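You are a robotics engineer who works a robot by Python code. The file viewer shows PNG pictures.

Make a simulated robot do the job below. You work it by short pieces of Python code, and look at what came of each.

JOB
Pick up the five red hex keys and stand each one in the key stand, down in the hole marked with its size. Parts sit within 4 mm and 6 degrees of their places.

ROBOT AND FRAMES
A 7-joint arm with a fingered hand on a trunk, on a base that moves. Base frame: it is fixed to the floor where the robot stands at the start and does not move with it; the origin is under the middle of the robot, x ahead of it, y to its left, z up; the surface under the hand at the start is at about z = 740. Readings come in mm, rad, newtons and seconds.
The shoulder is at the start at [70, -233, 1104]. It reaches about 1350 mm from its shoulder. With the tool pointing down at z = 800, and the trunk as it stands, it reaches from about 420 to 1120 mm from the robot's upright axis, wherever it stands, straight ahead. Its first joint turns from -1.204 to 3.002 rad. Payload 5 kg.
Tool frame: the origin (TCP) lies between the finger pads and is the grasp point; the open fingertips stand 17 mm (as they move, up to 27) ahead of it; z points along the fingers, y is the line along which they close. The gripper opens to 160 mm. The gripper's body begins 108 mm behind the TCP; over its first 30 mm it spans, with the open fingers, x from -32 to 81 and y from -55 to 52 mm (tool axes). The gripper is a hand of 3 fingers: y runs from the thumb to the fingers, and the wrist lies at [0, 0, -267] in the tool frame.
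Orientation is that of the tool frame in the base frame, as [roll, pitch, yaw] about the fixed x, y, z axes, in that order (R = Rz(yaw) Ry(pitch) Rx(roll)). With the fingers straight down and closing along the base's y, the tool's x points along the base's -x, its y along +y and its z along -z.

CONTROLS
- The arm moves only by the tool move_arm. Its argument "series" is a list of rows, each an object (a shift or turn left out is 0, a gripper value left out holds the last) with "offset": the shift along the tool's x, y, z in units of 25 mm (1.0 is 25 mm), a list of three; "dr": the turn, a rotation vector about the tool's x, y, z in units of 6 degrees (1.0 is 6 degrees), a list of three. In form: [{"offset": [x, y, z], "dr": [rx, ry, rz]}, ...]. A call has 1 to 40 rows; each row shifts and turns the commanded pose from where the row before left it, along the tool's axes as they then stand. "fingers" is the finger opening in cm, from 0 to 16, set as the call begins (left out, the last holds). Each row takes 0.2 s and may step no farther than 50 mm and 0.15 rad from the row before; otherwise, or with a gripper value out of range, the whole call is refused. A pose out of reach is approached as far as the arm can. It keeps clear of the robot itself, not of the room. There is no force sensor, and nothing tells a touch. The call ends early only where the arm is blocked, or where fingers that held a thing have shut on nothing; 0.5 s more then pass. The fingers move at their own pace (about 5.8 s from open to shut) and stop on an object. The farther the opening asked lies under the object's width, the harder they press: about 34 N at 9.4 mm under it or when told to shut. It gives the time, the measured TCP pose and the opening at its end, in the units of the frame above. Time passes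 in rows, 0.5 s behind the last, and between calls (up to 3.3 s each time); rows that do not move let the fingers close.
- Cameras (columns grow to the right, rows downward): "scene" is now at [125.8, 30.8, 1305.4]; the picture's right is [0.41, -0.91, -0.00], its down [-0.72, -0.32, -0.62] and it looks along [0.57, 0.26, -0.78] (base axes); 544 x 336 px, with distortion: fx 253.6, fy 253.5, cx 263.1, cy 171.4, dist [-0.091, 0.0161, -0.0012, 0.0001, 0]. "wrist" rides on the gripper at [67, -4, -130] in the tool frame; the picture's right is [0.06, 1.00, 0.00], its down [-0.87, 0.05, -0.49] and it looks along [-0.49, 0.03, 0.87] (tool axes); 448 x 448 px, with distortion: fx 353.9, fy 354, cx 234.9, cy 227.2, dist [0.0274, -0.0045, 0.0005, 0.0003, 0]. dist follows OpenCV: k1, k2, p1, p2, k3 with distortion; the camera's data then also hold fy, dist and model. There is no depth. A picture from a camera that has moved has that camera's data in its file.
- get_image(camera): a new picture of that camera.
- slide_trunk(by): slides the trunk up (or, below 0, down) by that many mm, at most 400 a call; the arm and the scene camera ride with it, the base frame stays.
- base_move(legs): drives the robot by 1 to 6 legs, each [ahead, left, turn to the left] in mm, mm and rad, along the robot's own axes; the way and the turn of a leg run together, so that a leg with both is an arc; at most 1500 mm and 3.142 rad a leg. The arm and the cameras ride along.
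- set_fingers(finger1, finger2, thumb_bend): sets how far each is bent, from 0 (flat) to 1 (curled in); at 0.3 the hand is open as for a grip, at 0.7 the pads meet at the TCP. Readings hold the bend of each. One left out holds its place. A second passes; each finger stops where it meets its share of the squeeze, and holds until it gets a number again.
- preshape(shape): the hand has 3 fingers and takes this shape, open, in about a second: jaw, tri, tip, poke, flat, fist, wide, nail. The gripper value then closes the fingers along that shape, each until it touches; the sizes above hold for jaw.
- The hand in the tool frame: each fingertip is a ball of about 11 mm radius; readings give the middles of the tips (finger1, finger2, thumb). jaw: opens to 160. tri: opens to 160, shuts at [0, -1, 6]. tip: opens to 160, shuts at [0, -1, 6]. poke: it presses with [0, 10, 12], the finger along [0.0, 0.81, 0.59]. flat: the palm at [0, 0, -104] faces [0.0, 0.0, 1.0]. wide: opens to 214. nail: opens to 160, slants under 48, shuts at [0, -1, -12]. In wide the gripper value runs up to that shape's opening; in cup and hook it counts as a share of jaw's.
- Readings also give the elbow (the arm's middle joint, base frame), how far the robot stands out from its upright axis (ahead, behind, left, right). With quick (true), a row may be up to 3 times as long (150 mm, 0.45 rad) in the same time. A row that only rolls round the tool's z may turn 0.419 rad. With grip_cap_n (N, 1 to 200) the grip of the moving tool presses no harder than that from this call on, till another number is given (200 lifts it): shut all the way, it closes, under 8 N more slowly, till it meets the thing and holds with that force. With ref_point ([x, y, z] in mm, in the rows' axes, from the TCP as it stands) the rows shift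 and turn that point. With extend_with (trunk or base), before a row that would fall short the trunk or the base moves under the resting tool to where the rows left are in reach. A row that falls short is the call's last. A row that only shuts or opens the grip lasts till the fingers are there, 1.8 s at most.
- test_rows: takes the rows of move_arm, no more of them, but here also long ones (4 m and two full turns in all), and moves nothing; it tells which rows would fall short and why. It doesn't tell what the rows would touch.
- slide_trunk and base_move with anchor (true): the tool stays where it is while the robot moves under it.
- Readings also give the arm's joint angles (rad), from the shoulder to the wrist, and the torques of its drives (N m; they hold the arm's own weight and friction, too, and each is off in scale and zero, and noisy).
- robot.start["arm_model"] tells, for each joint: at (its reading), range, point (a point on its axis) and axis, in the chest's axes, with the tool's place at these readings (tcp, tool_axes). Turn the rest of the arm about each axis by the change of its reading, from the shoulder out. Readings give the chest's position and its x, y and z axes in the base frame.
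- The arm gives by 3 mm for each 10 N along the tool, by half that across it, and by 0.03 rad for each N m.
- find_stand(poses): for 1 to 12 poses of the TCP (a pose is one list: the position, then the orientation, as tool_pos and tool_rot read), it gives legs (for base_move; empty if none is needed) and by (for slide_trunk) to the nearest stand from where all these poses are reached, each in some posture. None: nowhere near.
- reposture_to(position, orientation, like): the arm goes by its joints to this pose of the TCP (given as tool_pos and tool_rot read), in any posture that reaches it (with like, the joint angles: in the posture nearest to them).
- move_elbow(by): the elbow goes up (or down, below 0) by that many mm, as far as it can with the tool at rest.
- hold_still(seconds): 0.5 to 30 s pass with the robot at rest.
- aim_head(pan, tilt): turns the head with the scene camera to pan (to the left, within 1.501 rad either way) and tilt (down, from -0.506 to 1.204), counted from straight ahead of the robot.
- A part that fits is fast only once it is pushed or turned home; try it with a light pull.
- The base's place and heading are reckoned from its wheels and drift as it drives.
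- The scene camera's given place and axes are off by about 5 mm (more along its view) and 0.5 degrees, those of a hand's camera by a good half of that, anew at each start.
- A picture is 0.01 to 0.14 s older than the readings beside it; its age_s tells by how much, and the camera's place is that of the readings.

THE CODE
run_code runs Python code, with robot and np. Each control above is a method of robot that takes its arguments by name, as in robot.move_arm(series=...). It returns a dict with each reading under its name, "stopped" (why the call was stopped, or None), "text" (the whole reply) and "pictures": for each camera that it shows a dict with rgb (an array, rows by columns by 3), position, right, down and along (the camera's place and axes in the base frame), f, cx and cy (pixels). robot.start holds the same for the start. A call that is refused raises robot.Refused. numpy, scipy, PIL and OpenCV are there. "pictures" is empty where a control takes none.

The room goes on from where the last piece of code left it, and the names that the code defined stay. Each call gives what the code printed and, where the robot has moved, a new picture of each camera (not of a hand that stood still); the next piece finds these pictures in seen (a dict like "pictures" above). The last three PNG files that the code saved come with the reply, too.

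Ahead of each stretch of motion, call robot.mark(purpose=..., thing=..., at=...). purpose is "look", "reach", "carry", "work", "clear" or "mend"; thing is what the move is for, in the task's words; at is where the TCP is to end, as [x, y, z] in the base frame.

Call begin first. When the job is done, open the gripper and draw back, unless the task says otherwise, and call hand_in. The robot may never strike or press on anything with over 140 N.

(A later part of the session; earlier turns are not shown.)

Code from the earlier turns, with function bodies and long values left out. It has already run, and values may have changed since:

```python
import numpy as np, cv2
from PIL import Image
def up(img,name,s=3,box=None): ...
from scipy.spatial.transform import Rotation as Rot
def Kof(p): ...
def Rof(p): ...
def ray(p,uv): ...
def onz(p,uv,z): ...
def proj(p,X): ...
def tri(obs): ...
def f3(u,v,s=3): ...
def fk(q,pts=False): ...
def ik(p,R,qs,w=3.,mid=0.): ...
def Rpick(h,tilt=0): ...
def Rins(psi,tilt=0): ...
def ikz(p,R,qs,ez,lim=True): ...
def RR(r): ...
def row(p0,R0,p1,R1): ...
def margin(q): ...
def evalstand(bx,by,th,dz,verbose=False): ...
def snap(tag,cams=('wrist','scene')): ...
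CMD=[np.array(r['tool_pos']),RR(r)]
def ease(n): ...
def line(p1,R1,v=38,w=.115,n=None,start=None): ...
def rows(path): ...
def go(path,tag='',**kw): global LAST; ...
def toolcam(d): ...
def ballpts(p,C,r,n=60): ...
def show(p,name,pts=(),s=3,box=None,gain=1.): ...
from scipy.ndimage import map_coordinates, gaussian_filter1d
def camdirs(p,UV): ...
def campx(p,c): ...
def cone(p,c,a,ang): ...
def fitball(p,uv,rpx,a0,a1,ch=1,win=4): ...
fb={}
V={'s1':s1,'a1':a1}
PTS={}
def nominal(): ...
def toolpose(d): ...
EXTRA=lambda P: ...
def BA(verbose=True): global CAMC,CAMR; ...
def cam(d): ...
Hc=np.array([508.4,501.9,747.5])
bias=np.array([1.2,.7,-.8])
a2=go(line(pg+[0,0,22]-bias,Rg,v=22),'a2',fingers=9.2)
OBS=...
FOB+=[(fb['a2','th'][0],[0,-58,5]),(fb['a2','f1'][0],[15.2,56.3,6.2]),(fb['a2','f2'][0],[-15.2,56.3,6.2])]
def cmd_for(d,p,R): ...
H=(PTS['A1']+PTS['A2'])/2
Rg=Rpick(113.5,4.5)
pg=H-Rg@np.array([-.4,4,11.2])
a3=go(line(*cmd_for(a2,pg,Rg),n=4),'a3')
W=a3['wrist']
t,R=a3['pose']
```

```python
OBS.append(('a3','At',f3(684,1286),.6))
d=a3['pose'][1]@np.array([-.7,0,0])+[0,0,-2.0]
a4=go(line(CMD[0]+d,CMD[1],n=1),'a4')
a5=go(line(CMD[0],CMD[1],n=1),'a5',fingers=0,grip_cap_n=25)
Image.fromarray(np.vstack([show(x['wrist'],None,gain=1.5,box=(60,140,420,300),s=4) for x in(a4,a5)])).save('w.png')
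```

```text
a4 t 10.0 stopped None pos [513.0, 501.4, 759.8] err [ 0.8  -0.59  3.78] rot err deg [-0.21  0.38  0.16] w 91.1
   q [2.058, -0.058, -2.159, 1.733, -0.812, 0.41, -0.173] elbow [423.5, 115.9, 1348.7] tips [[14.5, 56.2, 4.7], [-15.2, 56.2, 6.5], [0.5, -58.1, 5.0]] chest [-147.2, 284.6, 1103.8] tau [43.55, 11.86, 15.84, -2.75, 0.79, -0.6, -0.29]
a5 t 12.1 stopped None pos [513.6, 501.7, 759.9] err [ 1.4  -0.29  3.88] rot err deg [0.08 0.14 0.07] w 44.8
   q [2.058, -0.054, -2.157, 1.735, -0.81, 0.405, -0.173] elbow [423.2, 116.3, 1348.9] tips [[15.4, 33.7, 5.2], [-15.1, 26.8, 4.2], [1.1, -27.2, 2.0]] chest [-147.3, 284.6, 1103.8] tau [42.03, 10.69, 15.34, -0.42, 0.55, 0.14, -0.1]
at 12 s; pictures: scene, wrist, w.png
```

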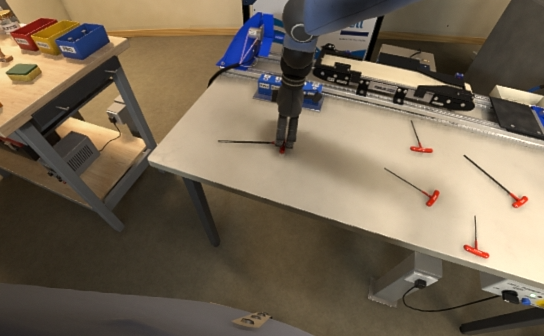

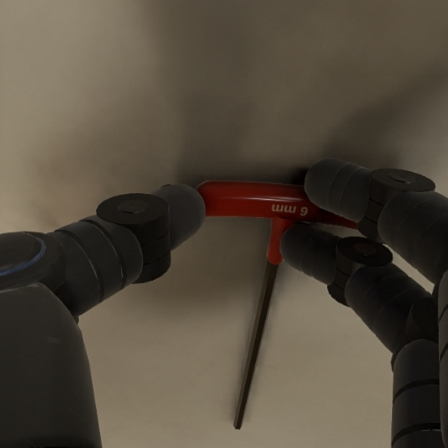

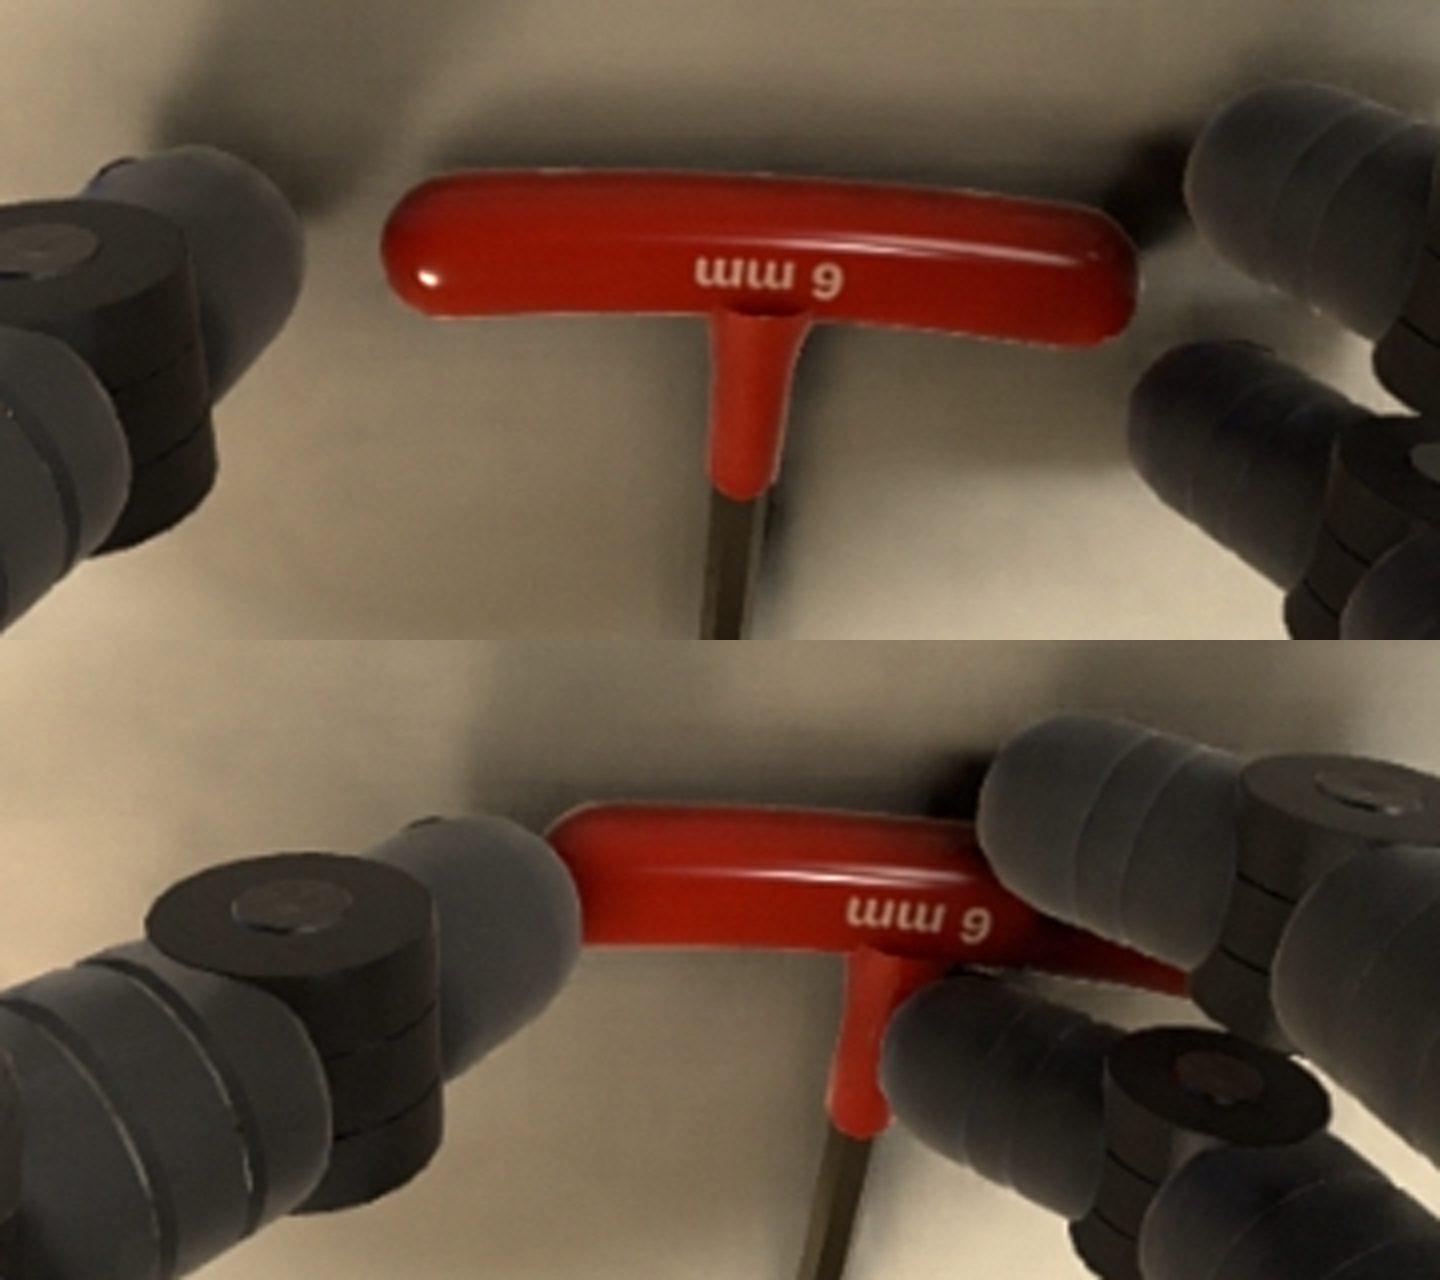

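```python
print(a5['r']['bend'],a4['r']['bend'])
robot.mark(purpose='mend',thing='6 mm red hex key',at=[513,501,768])
p=CMD[0].copy();R=CMD[1].copy()
a6=go([(p+[0,0,z],R) for z in (3,4,4.5,5,6,8,12)],'a6',fingers=8.5)
show(a6['wrist'],'w.png',gain=1.5);
```

```text
[0.59, 0.62, 0.6] [0.47, 0.47, 0.47]
a6 t 14.0 stopped None pos [512.6, 501.0, 768.0] err [ 0.4  -0.99 -0.02] rot err deg [0.13 0.03 0.18] w 85.3
   q [2.073, -0.052, -2.155, 1.742, -0.806, 0.414, -0.168] elbow [418.5, 114.0, 1354.5] tips [[14.2, 54.3, 5.7], [-16.1, 54.7, 6.7], [0.3, -53.6, 5.0]] chest [-146.7, 284.7, 1103.8] tau [47.27, 14.53, 18.99, -2.81, 0.19, -0.19, -0.44]
at 14 s; pictures: scene, wrist, w.png
```

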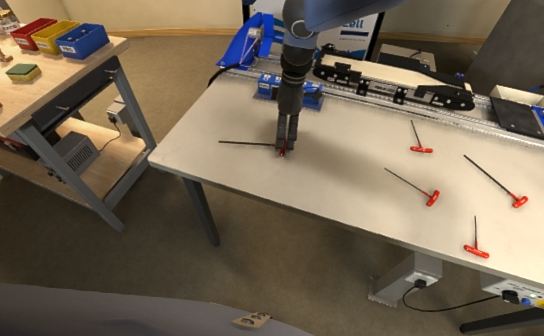

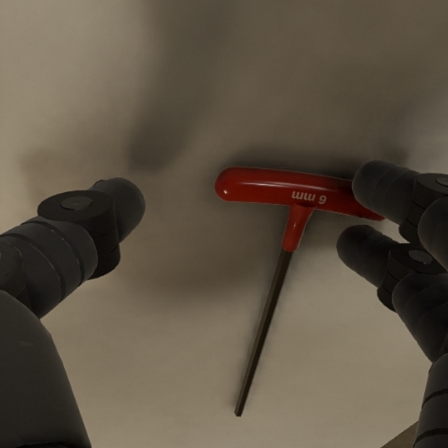

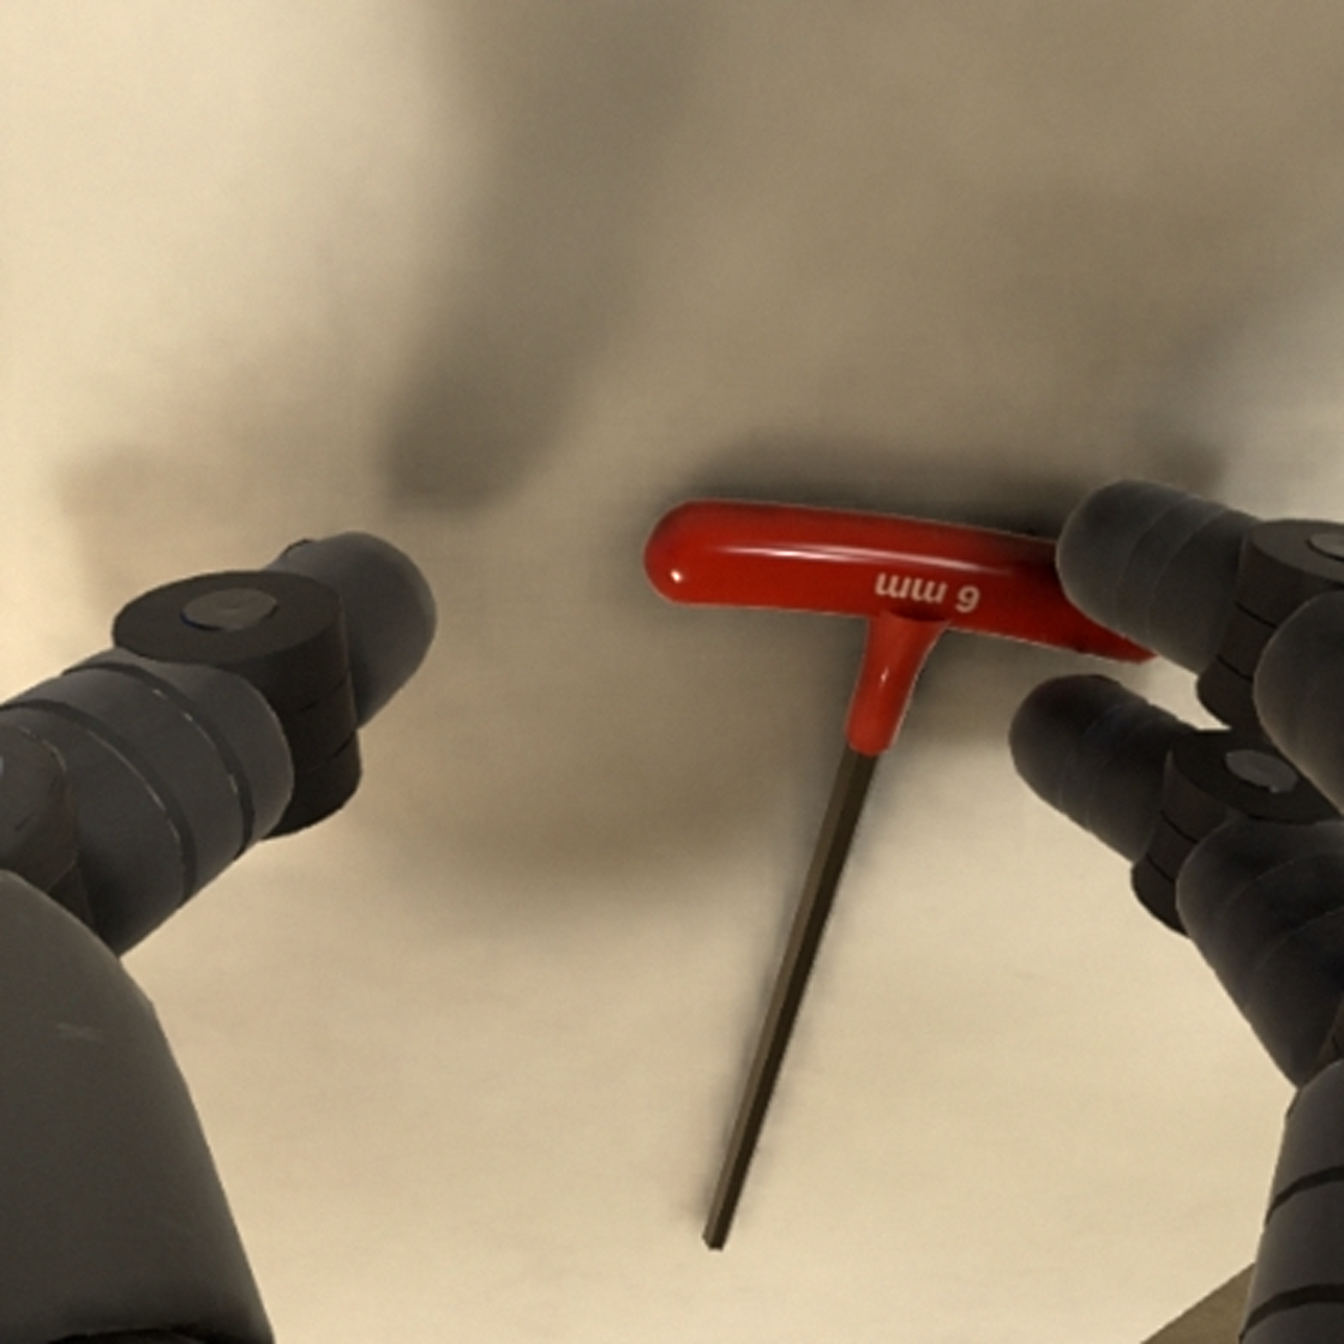

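```python
C=cam(a6)
Se=onz(C,f3(868,745),747);Tp=onz(C,f3(713,1245),744.4);u=(Tp-Se);u/=np.linalg.norm(u);h=np.degrees(np.arctan2(u[1],u[0]))
print(Se,Tp,h,np.linalg.norm(Tp-Se))
G=Tp-u*135;print(G)
robot.mark(purpose='reach',thing='6 mm red hex key',at=[float(G[0]),float(G[1]),745])
a7=go(line([G[0],G[1],790],Rpick(h),n=5),'a7')
r=robot.preshape(shape='nail');print(r['text'])
a8=go(line([G[0],G[1],775],Rpick(h),n=24),'a8',fingers=2.0)
show(a8['wrist'],'w.png',gain=1.7);
```

```text
[476.17 519.13 747.  ] [423.64 679.07 744.4 ] 108.18347444664286 168.36290856459408
[465.76 550.83 746.48]
a7 t 15.4 stopped None pos [465.5, 549.4, 792.2] err [-0.26 -1.43  2.2 ] rot err deg [-0.03 -0.1   0.02] w 84.6
   q [2.11, -0.159, -2.073, 1.74, -0.904, 0.426, 0.024] elbow [398.3, 173.9, 1370.5] tips [[15.2, 53.0, 6.3], [-15.0, 52.8, 7.2], [0.3, -53.6, 5.0]] chest [-147.2, 285.4, 1103.9] tau [43.56, 19.12, 16.56, -3.13, 0.63, -0.23, -0.43]
time_s: 16.3
tool_pos: [465.3, 549.4, 791.9]
tool_rot: [-3.142, 0.0, -1.254]
grip_width: 159.3
shape: nail
bend: [0.31, 0.3, 0.32]
fingertips: [[14.4, 89.1, 7.1], [-15.3, 90.1, 6.8], [0.5, -90.0, 4.3]]
joint angles: [2.108, -0.159, -2.073, 1.74, -0.904, 0.426, 0.024]
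joint torques: [44.4, 19.59, 17.26, -2.6, 0.53, -0.19, -0.55]
elbow: [398.5, 175.4, 1368.8]
trunk travel left (down, up): [-494.0, 446.0]
robot x, y, heading: [-147.7, 283.5, 0.005]
stands out: [722.0, 280.0, 314.0, 313.0]
chest position: [-147.1, 285.4, 1103.9]
chest axes: [[1.0, 0.0038, -0.0044], [-0.0038, 1.0, 0.0004], [0.0044, -0.0004, 1.0]]
head pan, tilt: [0.421, 0.897]
a8 t 23.9 stopped None pos [465.5, 550.6, 774.8] err [-0.26 -0.23 -0.2 ] rot err deg [-0.01  0.02 -0.03] w 20.0
   q [2.096, -0.169, -2.091, 1.738, -0.888, 0.412, 0.03] elbow [401.4, 180.7, 1362.6] tips [[14.8, 20.6, -11.7], [-15.2, 19.9, -11.7], [-0.2, -22.0, -13.0]] chest [-147.1, 284.7, 1103.3] tau [43.83, 20.42, 17.66, -3.24, 0.56, -0.38, -0.39]
at 24 s; pictures: scene, wrist, w.png
```

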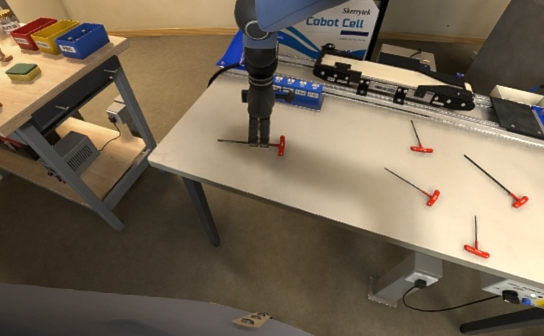

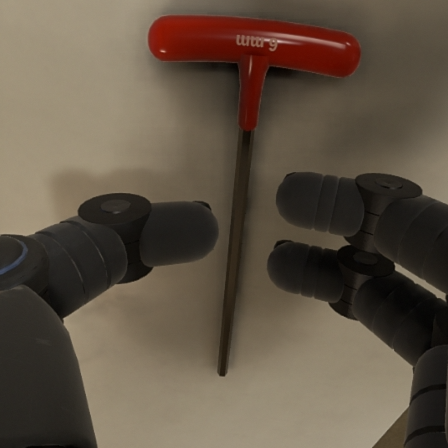

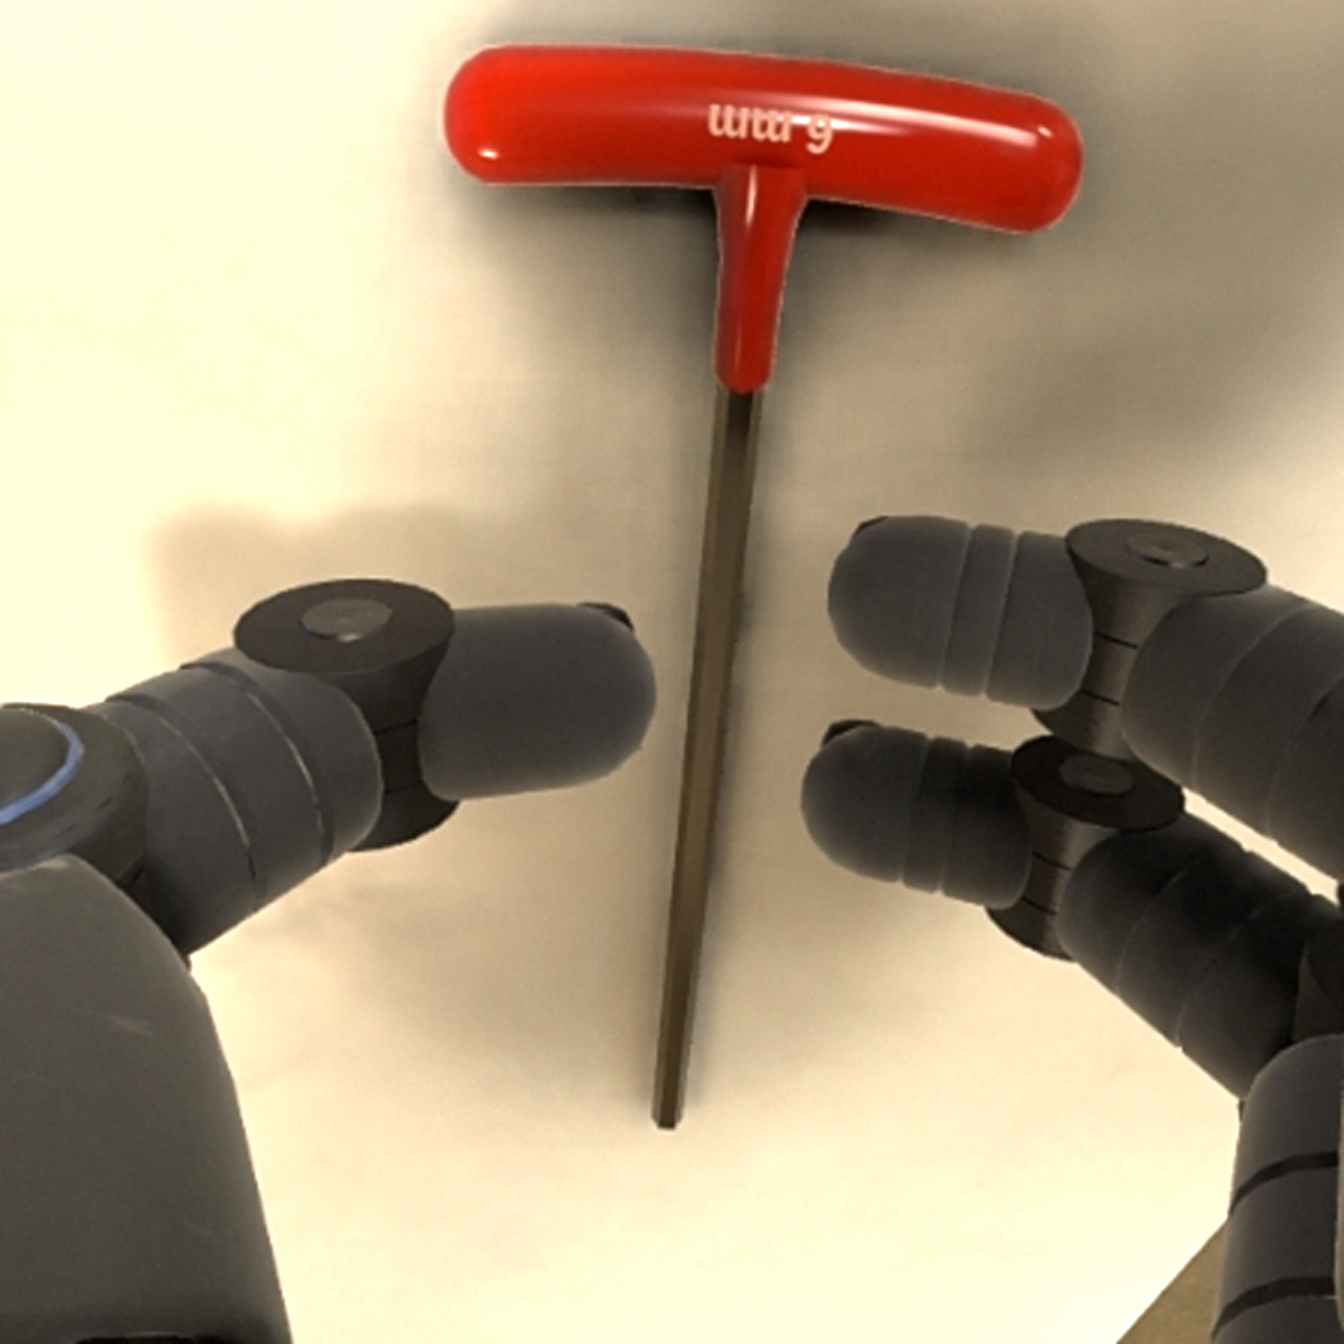

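```python
V['a6']=a6;V['a7']=a7;V['a8']=a8
def fittip(p,uv_tip,uv_up,wpx=8,dark=1):
    "end of a dark rod: centre line from edge pairs, end from the gradient along it"
    g=p['rgb'].astype(float).mean(2);T=np.array(uv_tip,float);u=T-np.array(uv_up,float);L=np.linalg.norm(u);u/=L;n=np.array([-u[1],u[0]])
    s=np.arange(-wpx,wpx+.01,.1);ts=np.arange(-min(L,45),-5,1.);cs=[];ws=[]
    for t in ts:
        x=T+u*t;dv=dark*gaussian_filter1d(map_coordinates(g,[x[1]+s*n[1],x[0]+s*n[0]],order=1),5,order=1)
        a,b=s[np.argmin(dv)],s[np.argmax(dv)];cs.append((a+b)/2);ws.append(b-a)
    k=np.polyfit(ts,cs,1);t=np.arange(-6,6,.1);P=T+np.outer(t,u)+np.outer(np.polyval(k,t),n)
    dv=dark*gaussian_filter1d(map_coordinates(g,[P[:,1],P[:,0]],order=1),5,order=1)
    return P[np.argmax(dv)],float(np.polyval(np.polyfit(ts,ws,1),0))
for v in('a6','a7','a8'):
    C=cam(V[v]);e,w=fittip(C,proj(C,Tp),proj(C,Se));print(v,e,w,proj(C,Tp));OBS.append((v,'at',e,.4))
W=a8['wrist']
fb['a8','1']=fitball(W,f3(510,114),22,90,270);fb['a8','2']=fitball(W,f3(1017,163),22,-80,100)
for n,an in(('1',(90,270)),('2',(-80,100))):
    X=onz(cam(a8),fb['a8',n][0],747);OBS.append(('a8','a'+n,fb['a8',n][0],.5))
    fb['a7',n]=fitball(a7['wrist'],proj(cam(a7),X),20,*an);OBS.append(('a7','a'+n,fb['a7',n][0],.5))
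    if n=='1': fb['a6',n]=fitball(a6['wrist'],proj(cam(a6),X),17,*an);OBS.append(('a6','a1',fb['a6',n][0],.5))
BA()
t,R=a8['pose']
for n in('a1','a2','at'):print(n,R.T@(PTS[n]-t))
H=(PTS['a1']+PTS['a2'])/2;u=PTS['at']-H;print(np.linalg.norm(u));u/=np.linalg.norm(u);h=np.degrees(np.arctan2(u[1],u[0]));G=PTS['at']-135*u;print(G,h)
a9=go(line(*cmd_for(a8,[G[0],G[1],743.5],Rpick(h)),n=5),'a9')
show(a9['wrist'],'w.png',gain=1.5);
```

```text
a6 [237.18 415.88] 6.521688555347067 [237.11 414.71]
a7 [224.71 357.42] 6.132138836772963 [229.81 353.39]
a8 [223.42 376.  ] 6.034287054408984 [228.28 372.35]
cam [ 2.24 -2.63  0.63  3.41 -3.11  3.35] sd [0.4  0.46 0.34 2.21 2.42 1.95] chi2 71.3 dof 41
A1 [540.13 515.16 746.36] [0.35 0.7  1.45]
A2 [476.81 487.59 746.41] [0.58 0.45 1.24]
As [495.91 530.11 747.59] [0.69 0.9  1.76]
At [429.31 683.23 745.14] [0.72 1.02 1.18]
a1 [517.9  503.26 741.09] [0.38 0.47 1.39]
a2 [451.03 482.78 743.64] [ 4.81  0.7  18.74]
at [426.11 679.72 747.35] [1.09 2.51 2.04]
big res [(('a6', 'at'), array([-3.7,  1.5])), (('a7', 'at'), array([ 1.6, -1.1])), (('a8', 'at'), array([ 1.6, -0.5])), (('a6', 'a1'), array([ 2.7, -0.9]))] fing [-0.   -0.14 -0.39 -0.08  0.03  0.1   0.11 -0.05 -0.83 -0.2  -0.62 -0.22  0.63  0.1   0.83  0.22]
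a1 [ 61.56 -34.37  34.08]
a2 [59.93 35.55 31.51]
at [-134.82   -2.84   27.62]
195.6679418976203
[466.37 550.91 743.91] 107.35620463749908
a9 t 25.2 stopped None pos [466.4, 550.0, 744.4] err [ 0.14 -0.85  1.  ] rot err deg [-0.18  0.21  0.11] w 20.0
   q [2.051, -0.178, -2.112, 1.726, -0.883, 0.375, 0.038] elbow [413.6, 183.5, 1340.0] tips [[14.8, 20.6, -11.7], [-15.2, 19.9, -11.7], [-0.2, -22.0, -13.0]] chest [-146.9, 284.7, 1103.3] tau [45.87, 17.85, 16.72, -3.32, 0.4, -0.3, -0.31]
at 25 s; pictures: scene, wrist, w.png
```

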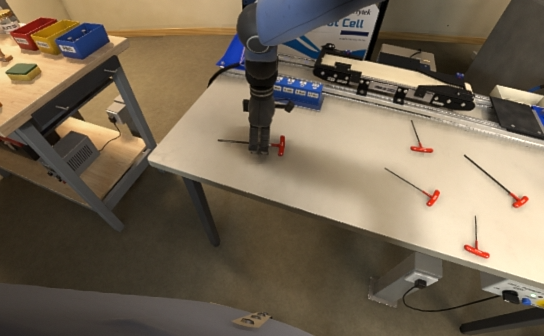

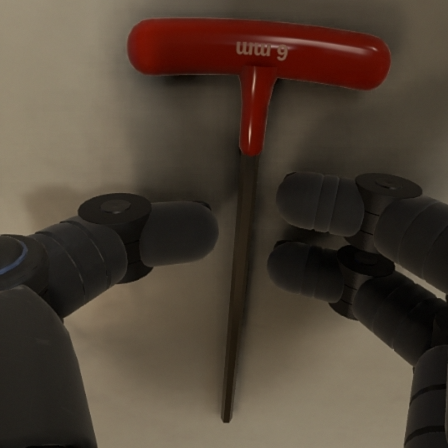

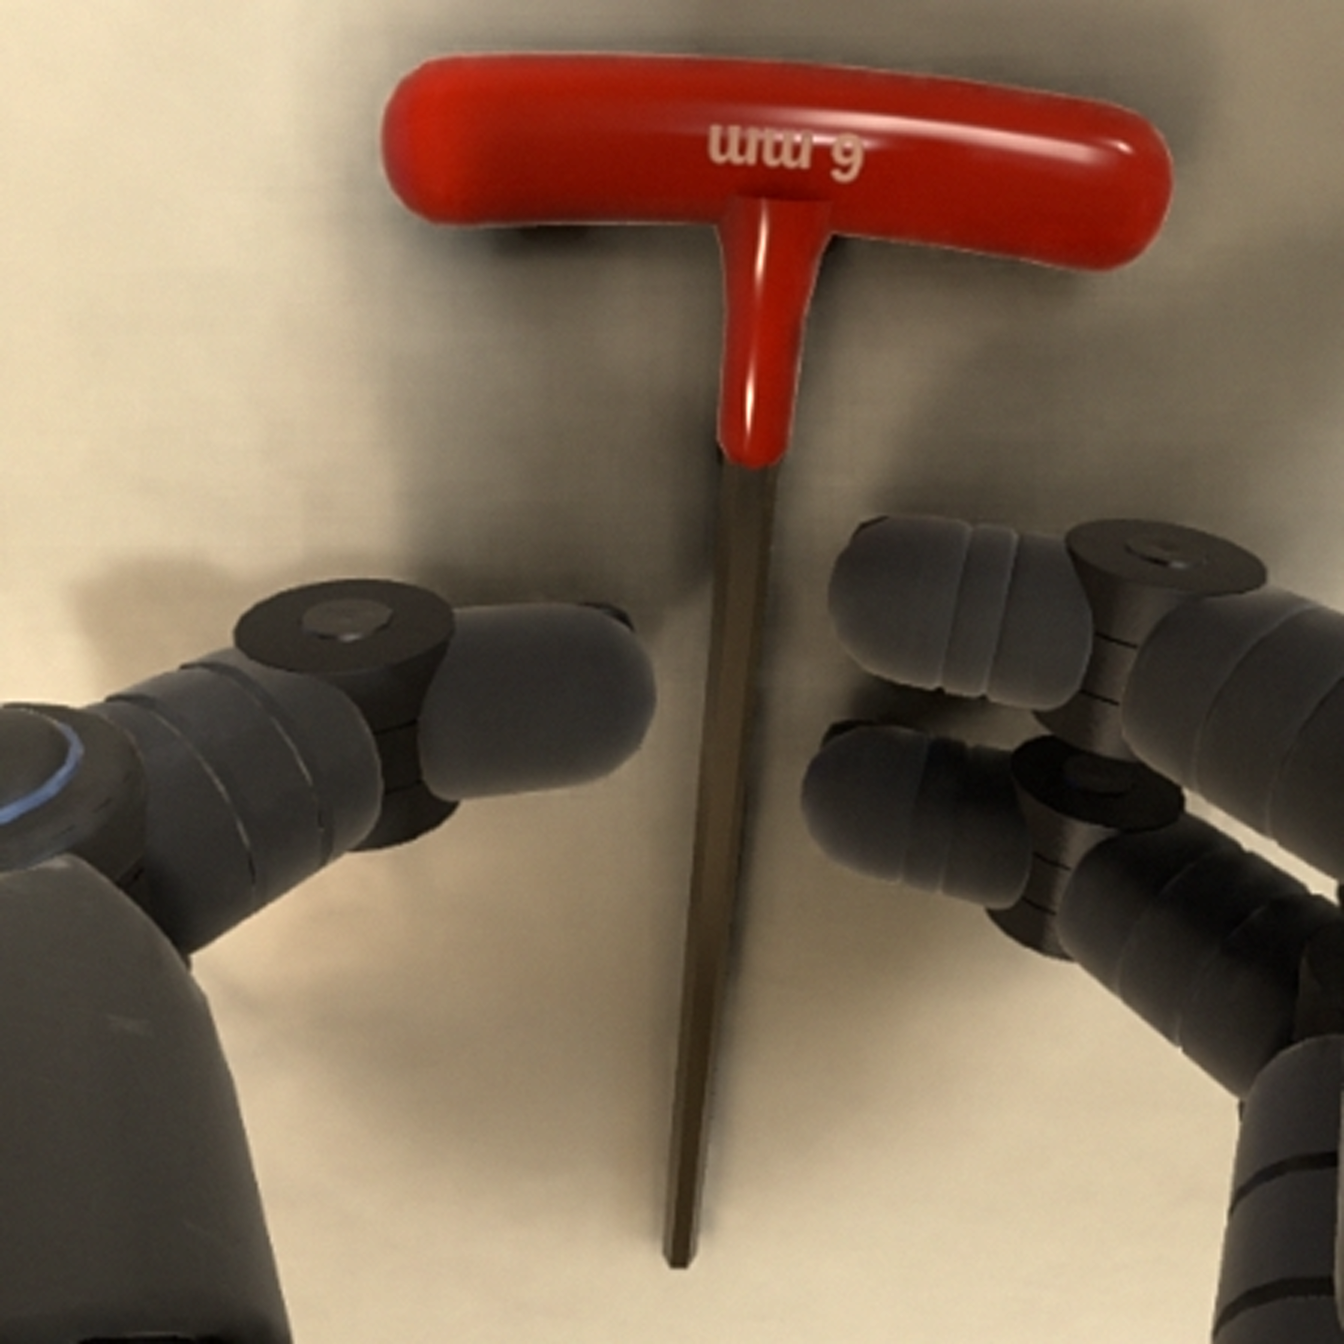

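```python
OBS=[o for o in OBS if o[0]!='a6'];V['a9']=a9;W=a9['wrist']
fb['a9','1']=fitball(W,f3(465,138),27,90,270);fb['a9','2']=fitball(W,f3(1092,184),27,-80,100)
OBS+=[('a9','a1',fb['a9','1'][0],.6),('a9','a2',fb['a9','2'][0],.6),('a9','at',fittip(W,f3(680,1268),f3(748,470))[0],.4)]
BA()
t,R=a9['pose']
for n in('a1','a2','at'):print(n,R.T@(PTS[n]-t))
a10=go(line(CMD[0]+[0,0,-3.2],CMD[1],n=2),'a10')
print(np.abs(a10['wrist']['rgb'].astype(int)-W['rgb'])[195:270,140:225].mean())
show(a10['wrist'],'w.png',gain=1.5);
```

```text
cam [ 2.05 -2.82  0.56  2.09 -1.68  3.13] sd [0.4  0.46 0.34 2.2  2.41 1.98] chi2 12.9 dof 43
A1 [540.08 515.41 745.7 ] [0.35 0.69 1.45]
A2 [476.55 487.71 745.87] [0.58 0.45 1.24]
As [495.72 530.34 747.  ] [0.69 0.89 1.76]
At [429.06 683.57 744.58] [0.72 1.02 1.18]
a1 [517.93 503.25 738.36] [1.42 0.99 9.18]
a2 [451.86 482.86 748.15] [1.64 0.4  5.63]
at [425.82 682.95 745.39] [1.32 3.57 2.85]
big res [] fing [ 0.03 -0.1  -0.37 -0.13  0.08  0.07  0.06  0.01 -0.84 -0.26 -0.58 -0.18  0.67  0.06  0.89  0.2 ]
a1 [ 59.87 -34.8    5.87]
a2 [59.69 34.38 -3.65]
at [-139.09   -0.27   -1.08]
a10 t 25.9 stopped None pos [466.9, 550.3, 740.8] err [ 0.64 -0.55  0.6 ] rot err deg [-0.07  0.24  0.11] w 20.0
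   q [2.047, -0.18, -2.114, 1.726, -0.883, 0.372, 0.04] elbow [412.0, 184.8, 1338.4] tips [[14.8, 20.6, -11.7], [-15.2, 19.9, -11.7], [-0.2, -22.0, -13.0]] chest [-147.0, 284.7, 1103.3] tau [45.37, 16.26, 17.49, -4.0, 0.62, -0.3, -0.19]
2.64481045751634
at 26 s; pictures: scene, wrist, w.png
```

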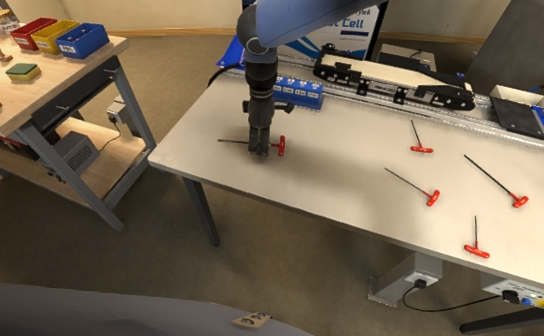

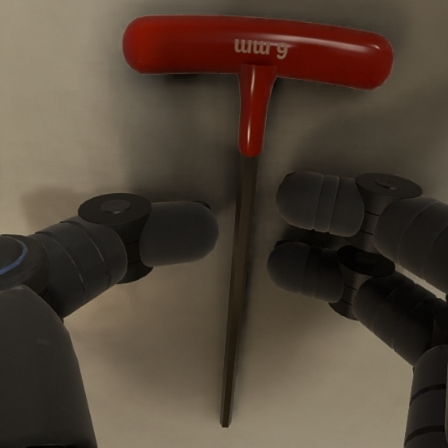

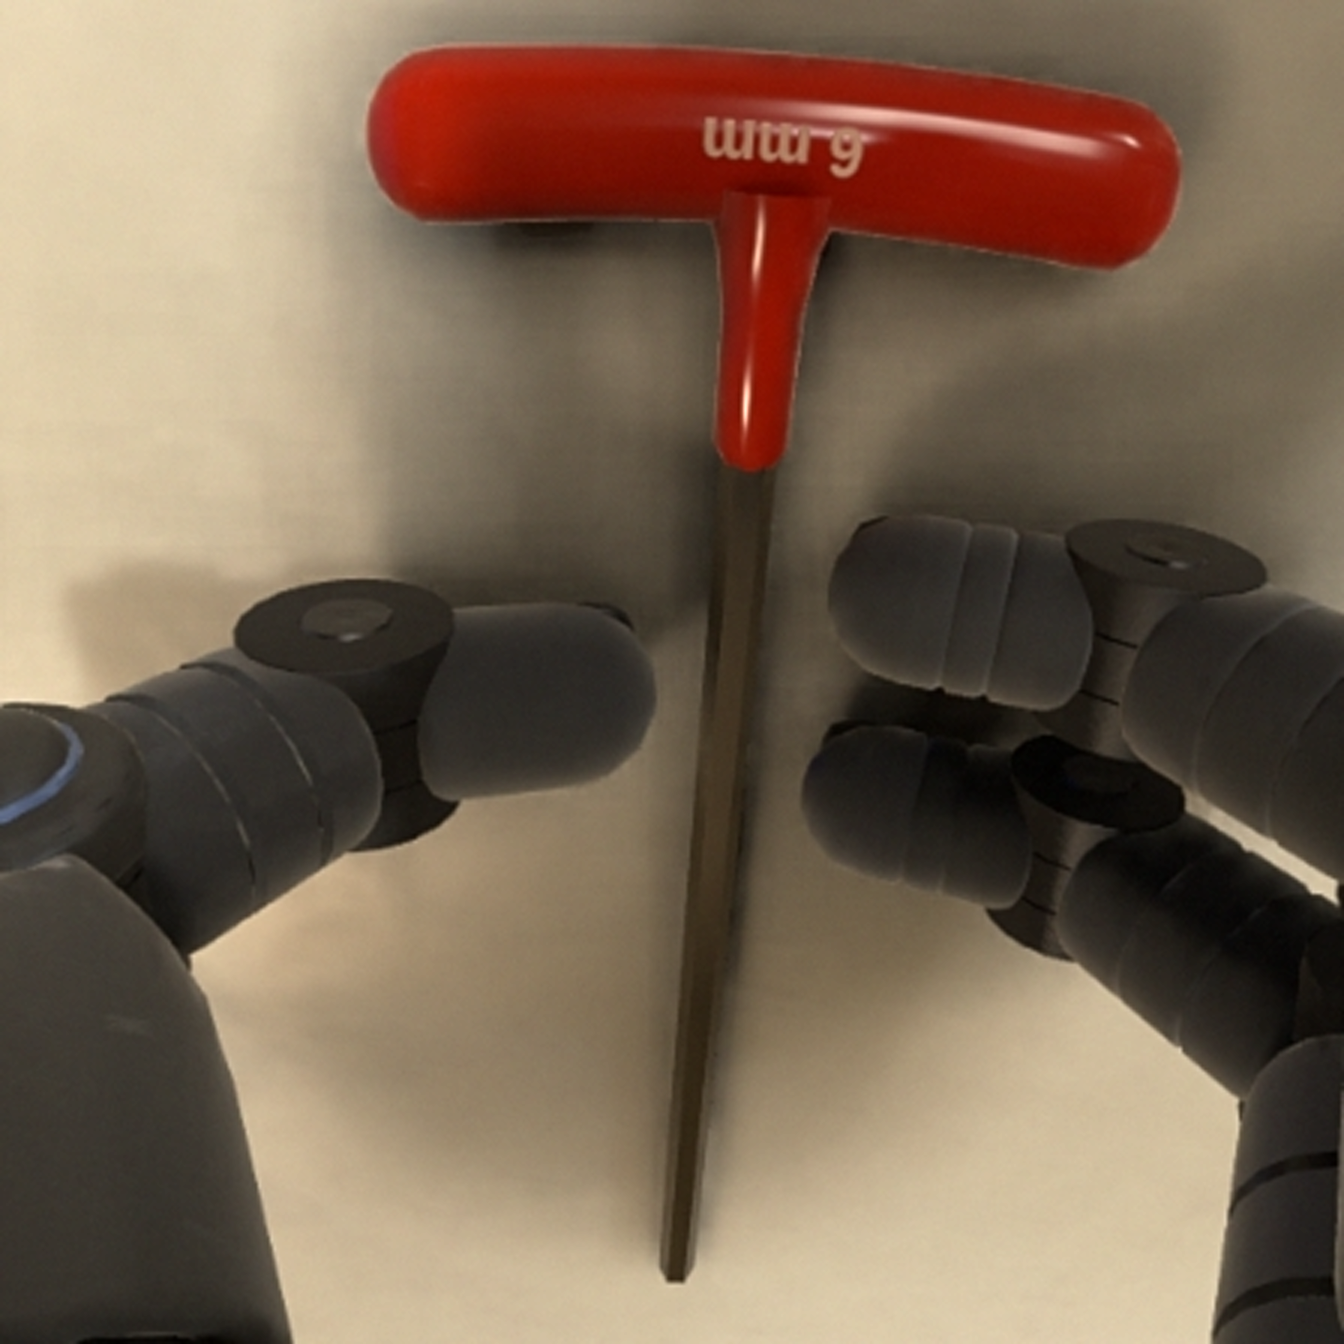

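```python
a11=go(line(CMD[0]+[0,0,-1.7],CMD[1],n=1),'a11')
a12=go(line(CMD[0],CMD[1],n=1),'a12',fingers=0,grip_cap_n=8)
Image.fromarray(np.hstack([show(x['wrist'],None,gain=1.6,box=(110,0,410,448),s=3) for x in(a11,a12)])).save('w.png')
```

```text
a11 t 26.6 stopped None pos [465.6, 550.2, 738.6] err [-0.66 -0.65  0.1 ] rot err deg [-0.18  0.21  0.11] w 20.0
   q [2.044, -0.182, -2.115, 1.724, -0.881, 0.37, 0.038] elbow [414.3, 187.7, 1333.5] tips [[14.8, 20.6, -11.7], [-15.2, 19.9, -11.7], [-0.2, -22.0, -13.0]] chest [-147.0, 284.8, 1103.3] tau [45.15, 18.13, 18.18, -3.27, 0.43, -0.37, -0.13]
a12 t 28.0 stopped None pos [466.4, 551.5, 739.3] err [0.14 0.65 0.8 ] rot err deg [-0.07  0.24  0.11] w 0.8
   q [2.044, -0.182, -2.115, 1.724, -0.881, 0.368, 0.038] elbow [413.5, 186.9, 1332.4] tips [[14.9, 10.6, -12.3], [-15.0, 9.1, -12.1], [0.2, -12.7, -13.1]] chest [-147.0, 284.7, 1103.3] tau [45.6, 16.5, 16.89, -2.17, 0.43, -0.39, -0.07]
at 28 s; pictures: scene, wrist, w.png
```

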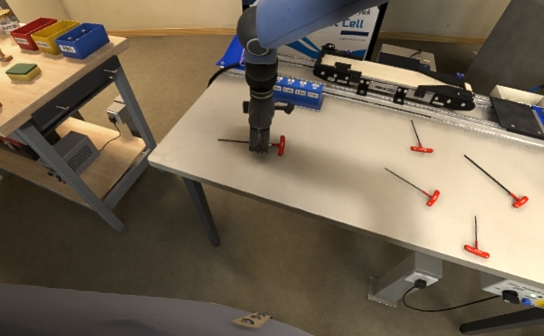

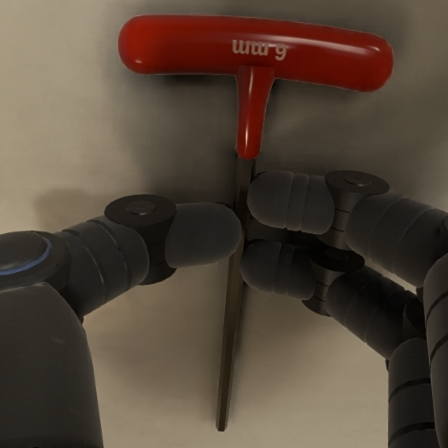

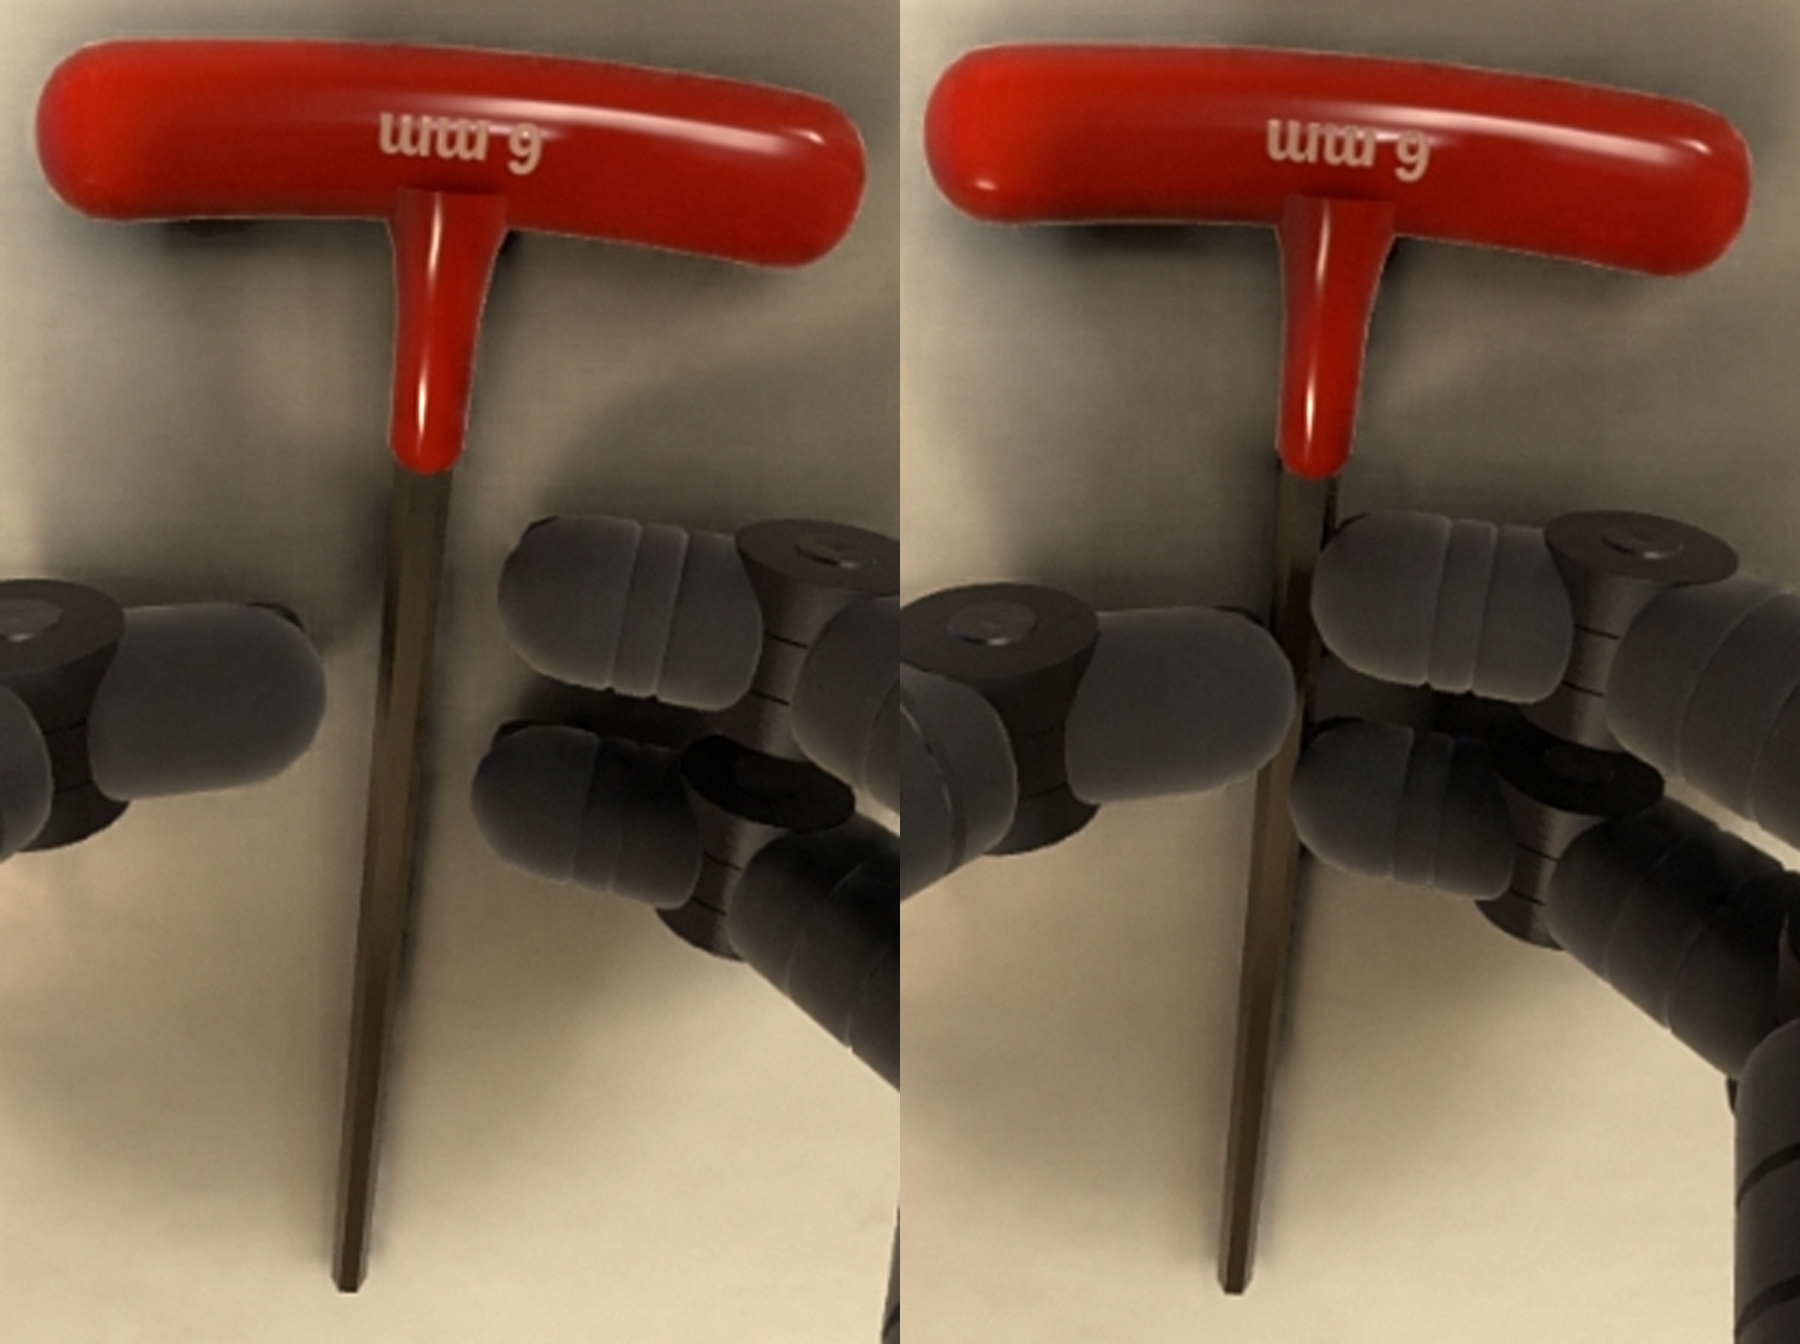

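```python
robot.mark(purpose='carry',thing='6 mm red hex key',at=[728,660,935])
p=CMD[0].copy();R=CMD[1].copy()
a13=go([(p+[0,0,z],R) for z in (5,13,21,29)],'a13')
Image.fromarray(np.hstack([show(x['wrist'],None,gain=1.6,box=(110,0,410,448),s=3) for x in(a12,a13)])).save('w.png')
```

```text
a13 t 29.3 stopped None pos [467.2, 550.4, 769.5] err [ 0.94 -0.45  2.  ] rot err deg [-0.04  0.13  0.11] w 0.0
   q [2.082, -0.169, -2.094, 1.731, -0.888, 0.405, 0.04] elbow [403.1, 181.1, 1356.0] tips [[14.6, 8.1, -11.8], [-14.4, 7.7, -11.4], [-0.2, -11.5, -13.6]] chest [-146.3, 285.4, 1103.8] tau [44.52, 16.98, 17.24, -3.96, 0.5, -0.2, -0.36]
at 29 s; pictures: scene, wrist, w.png
```

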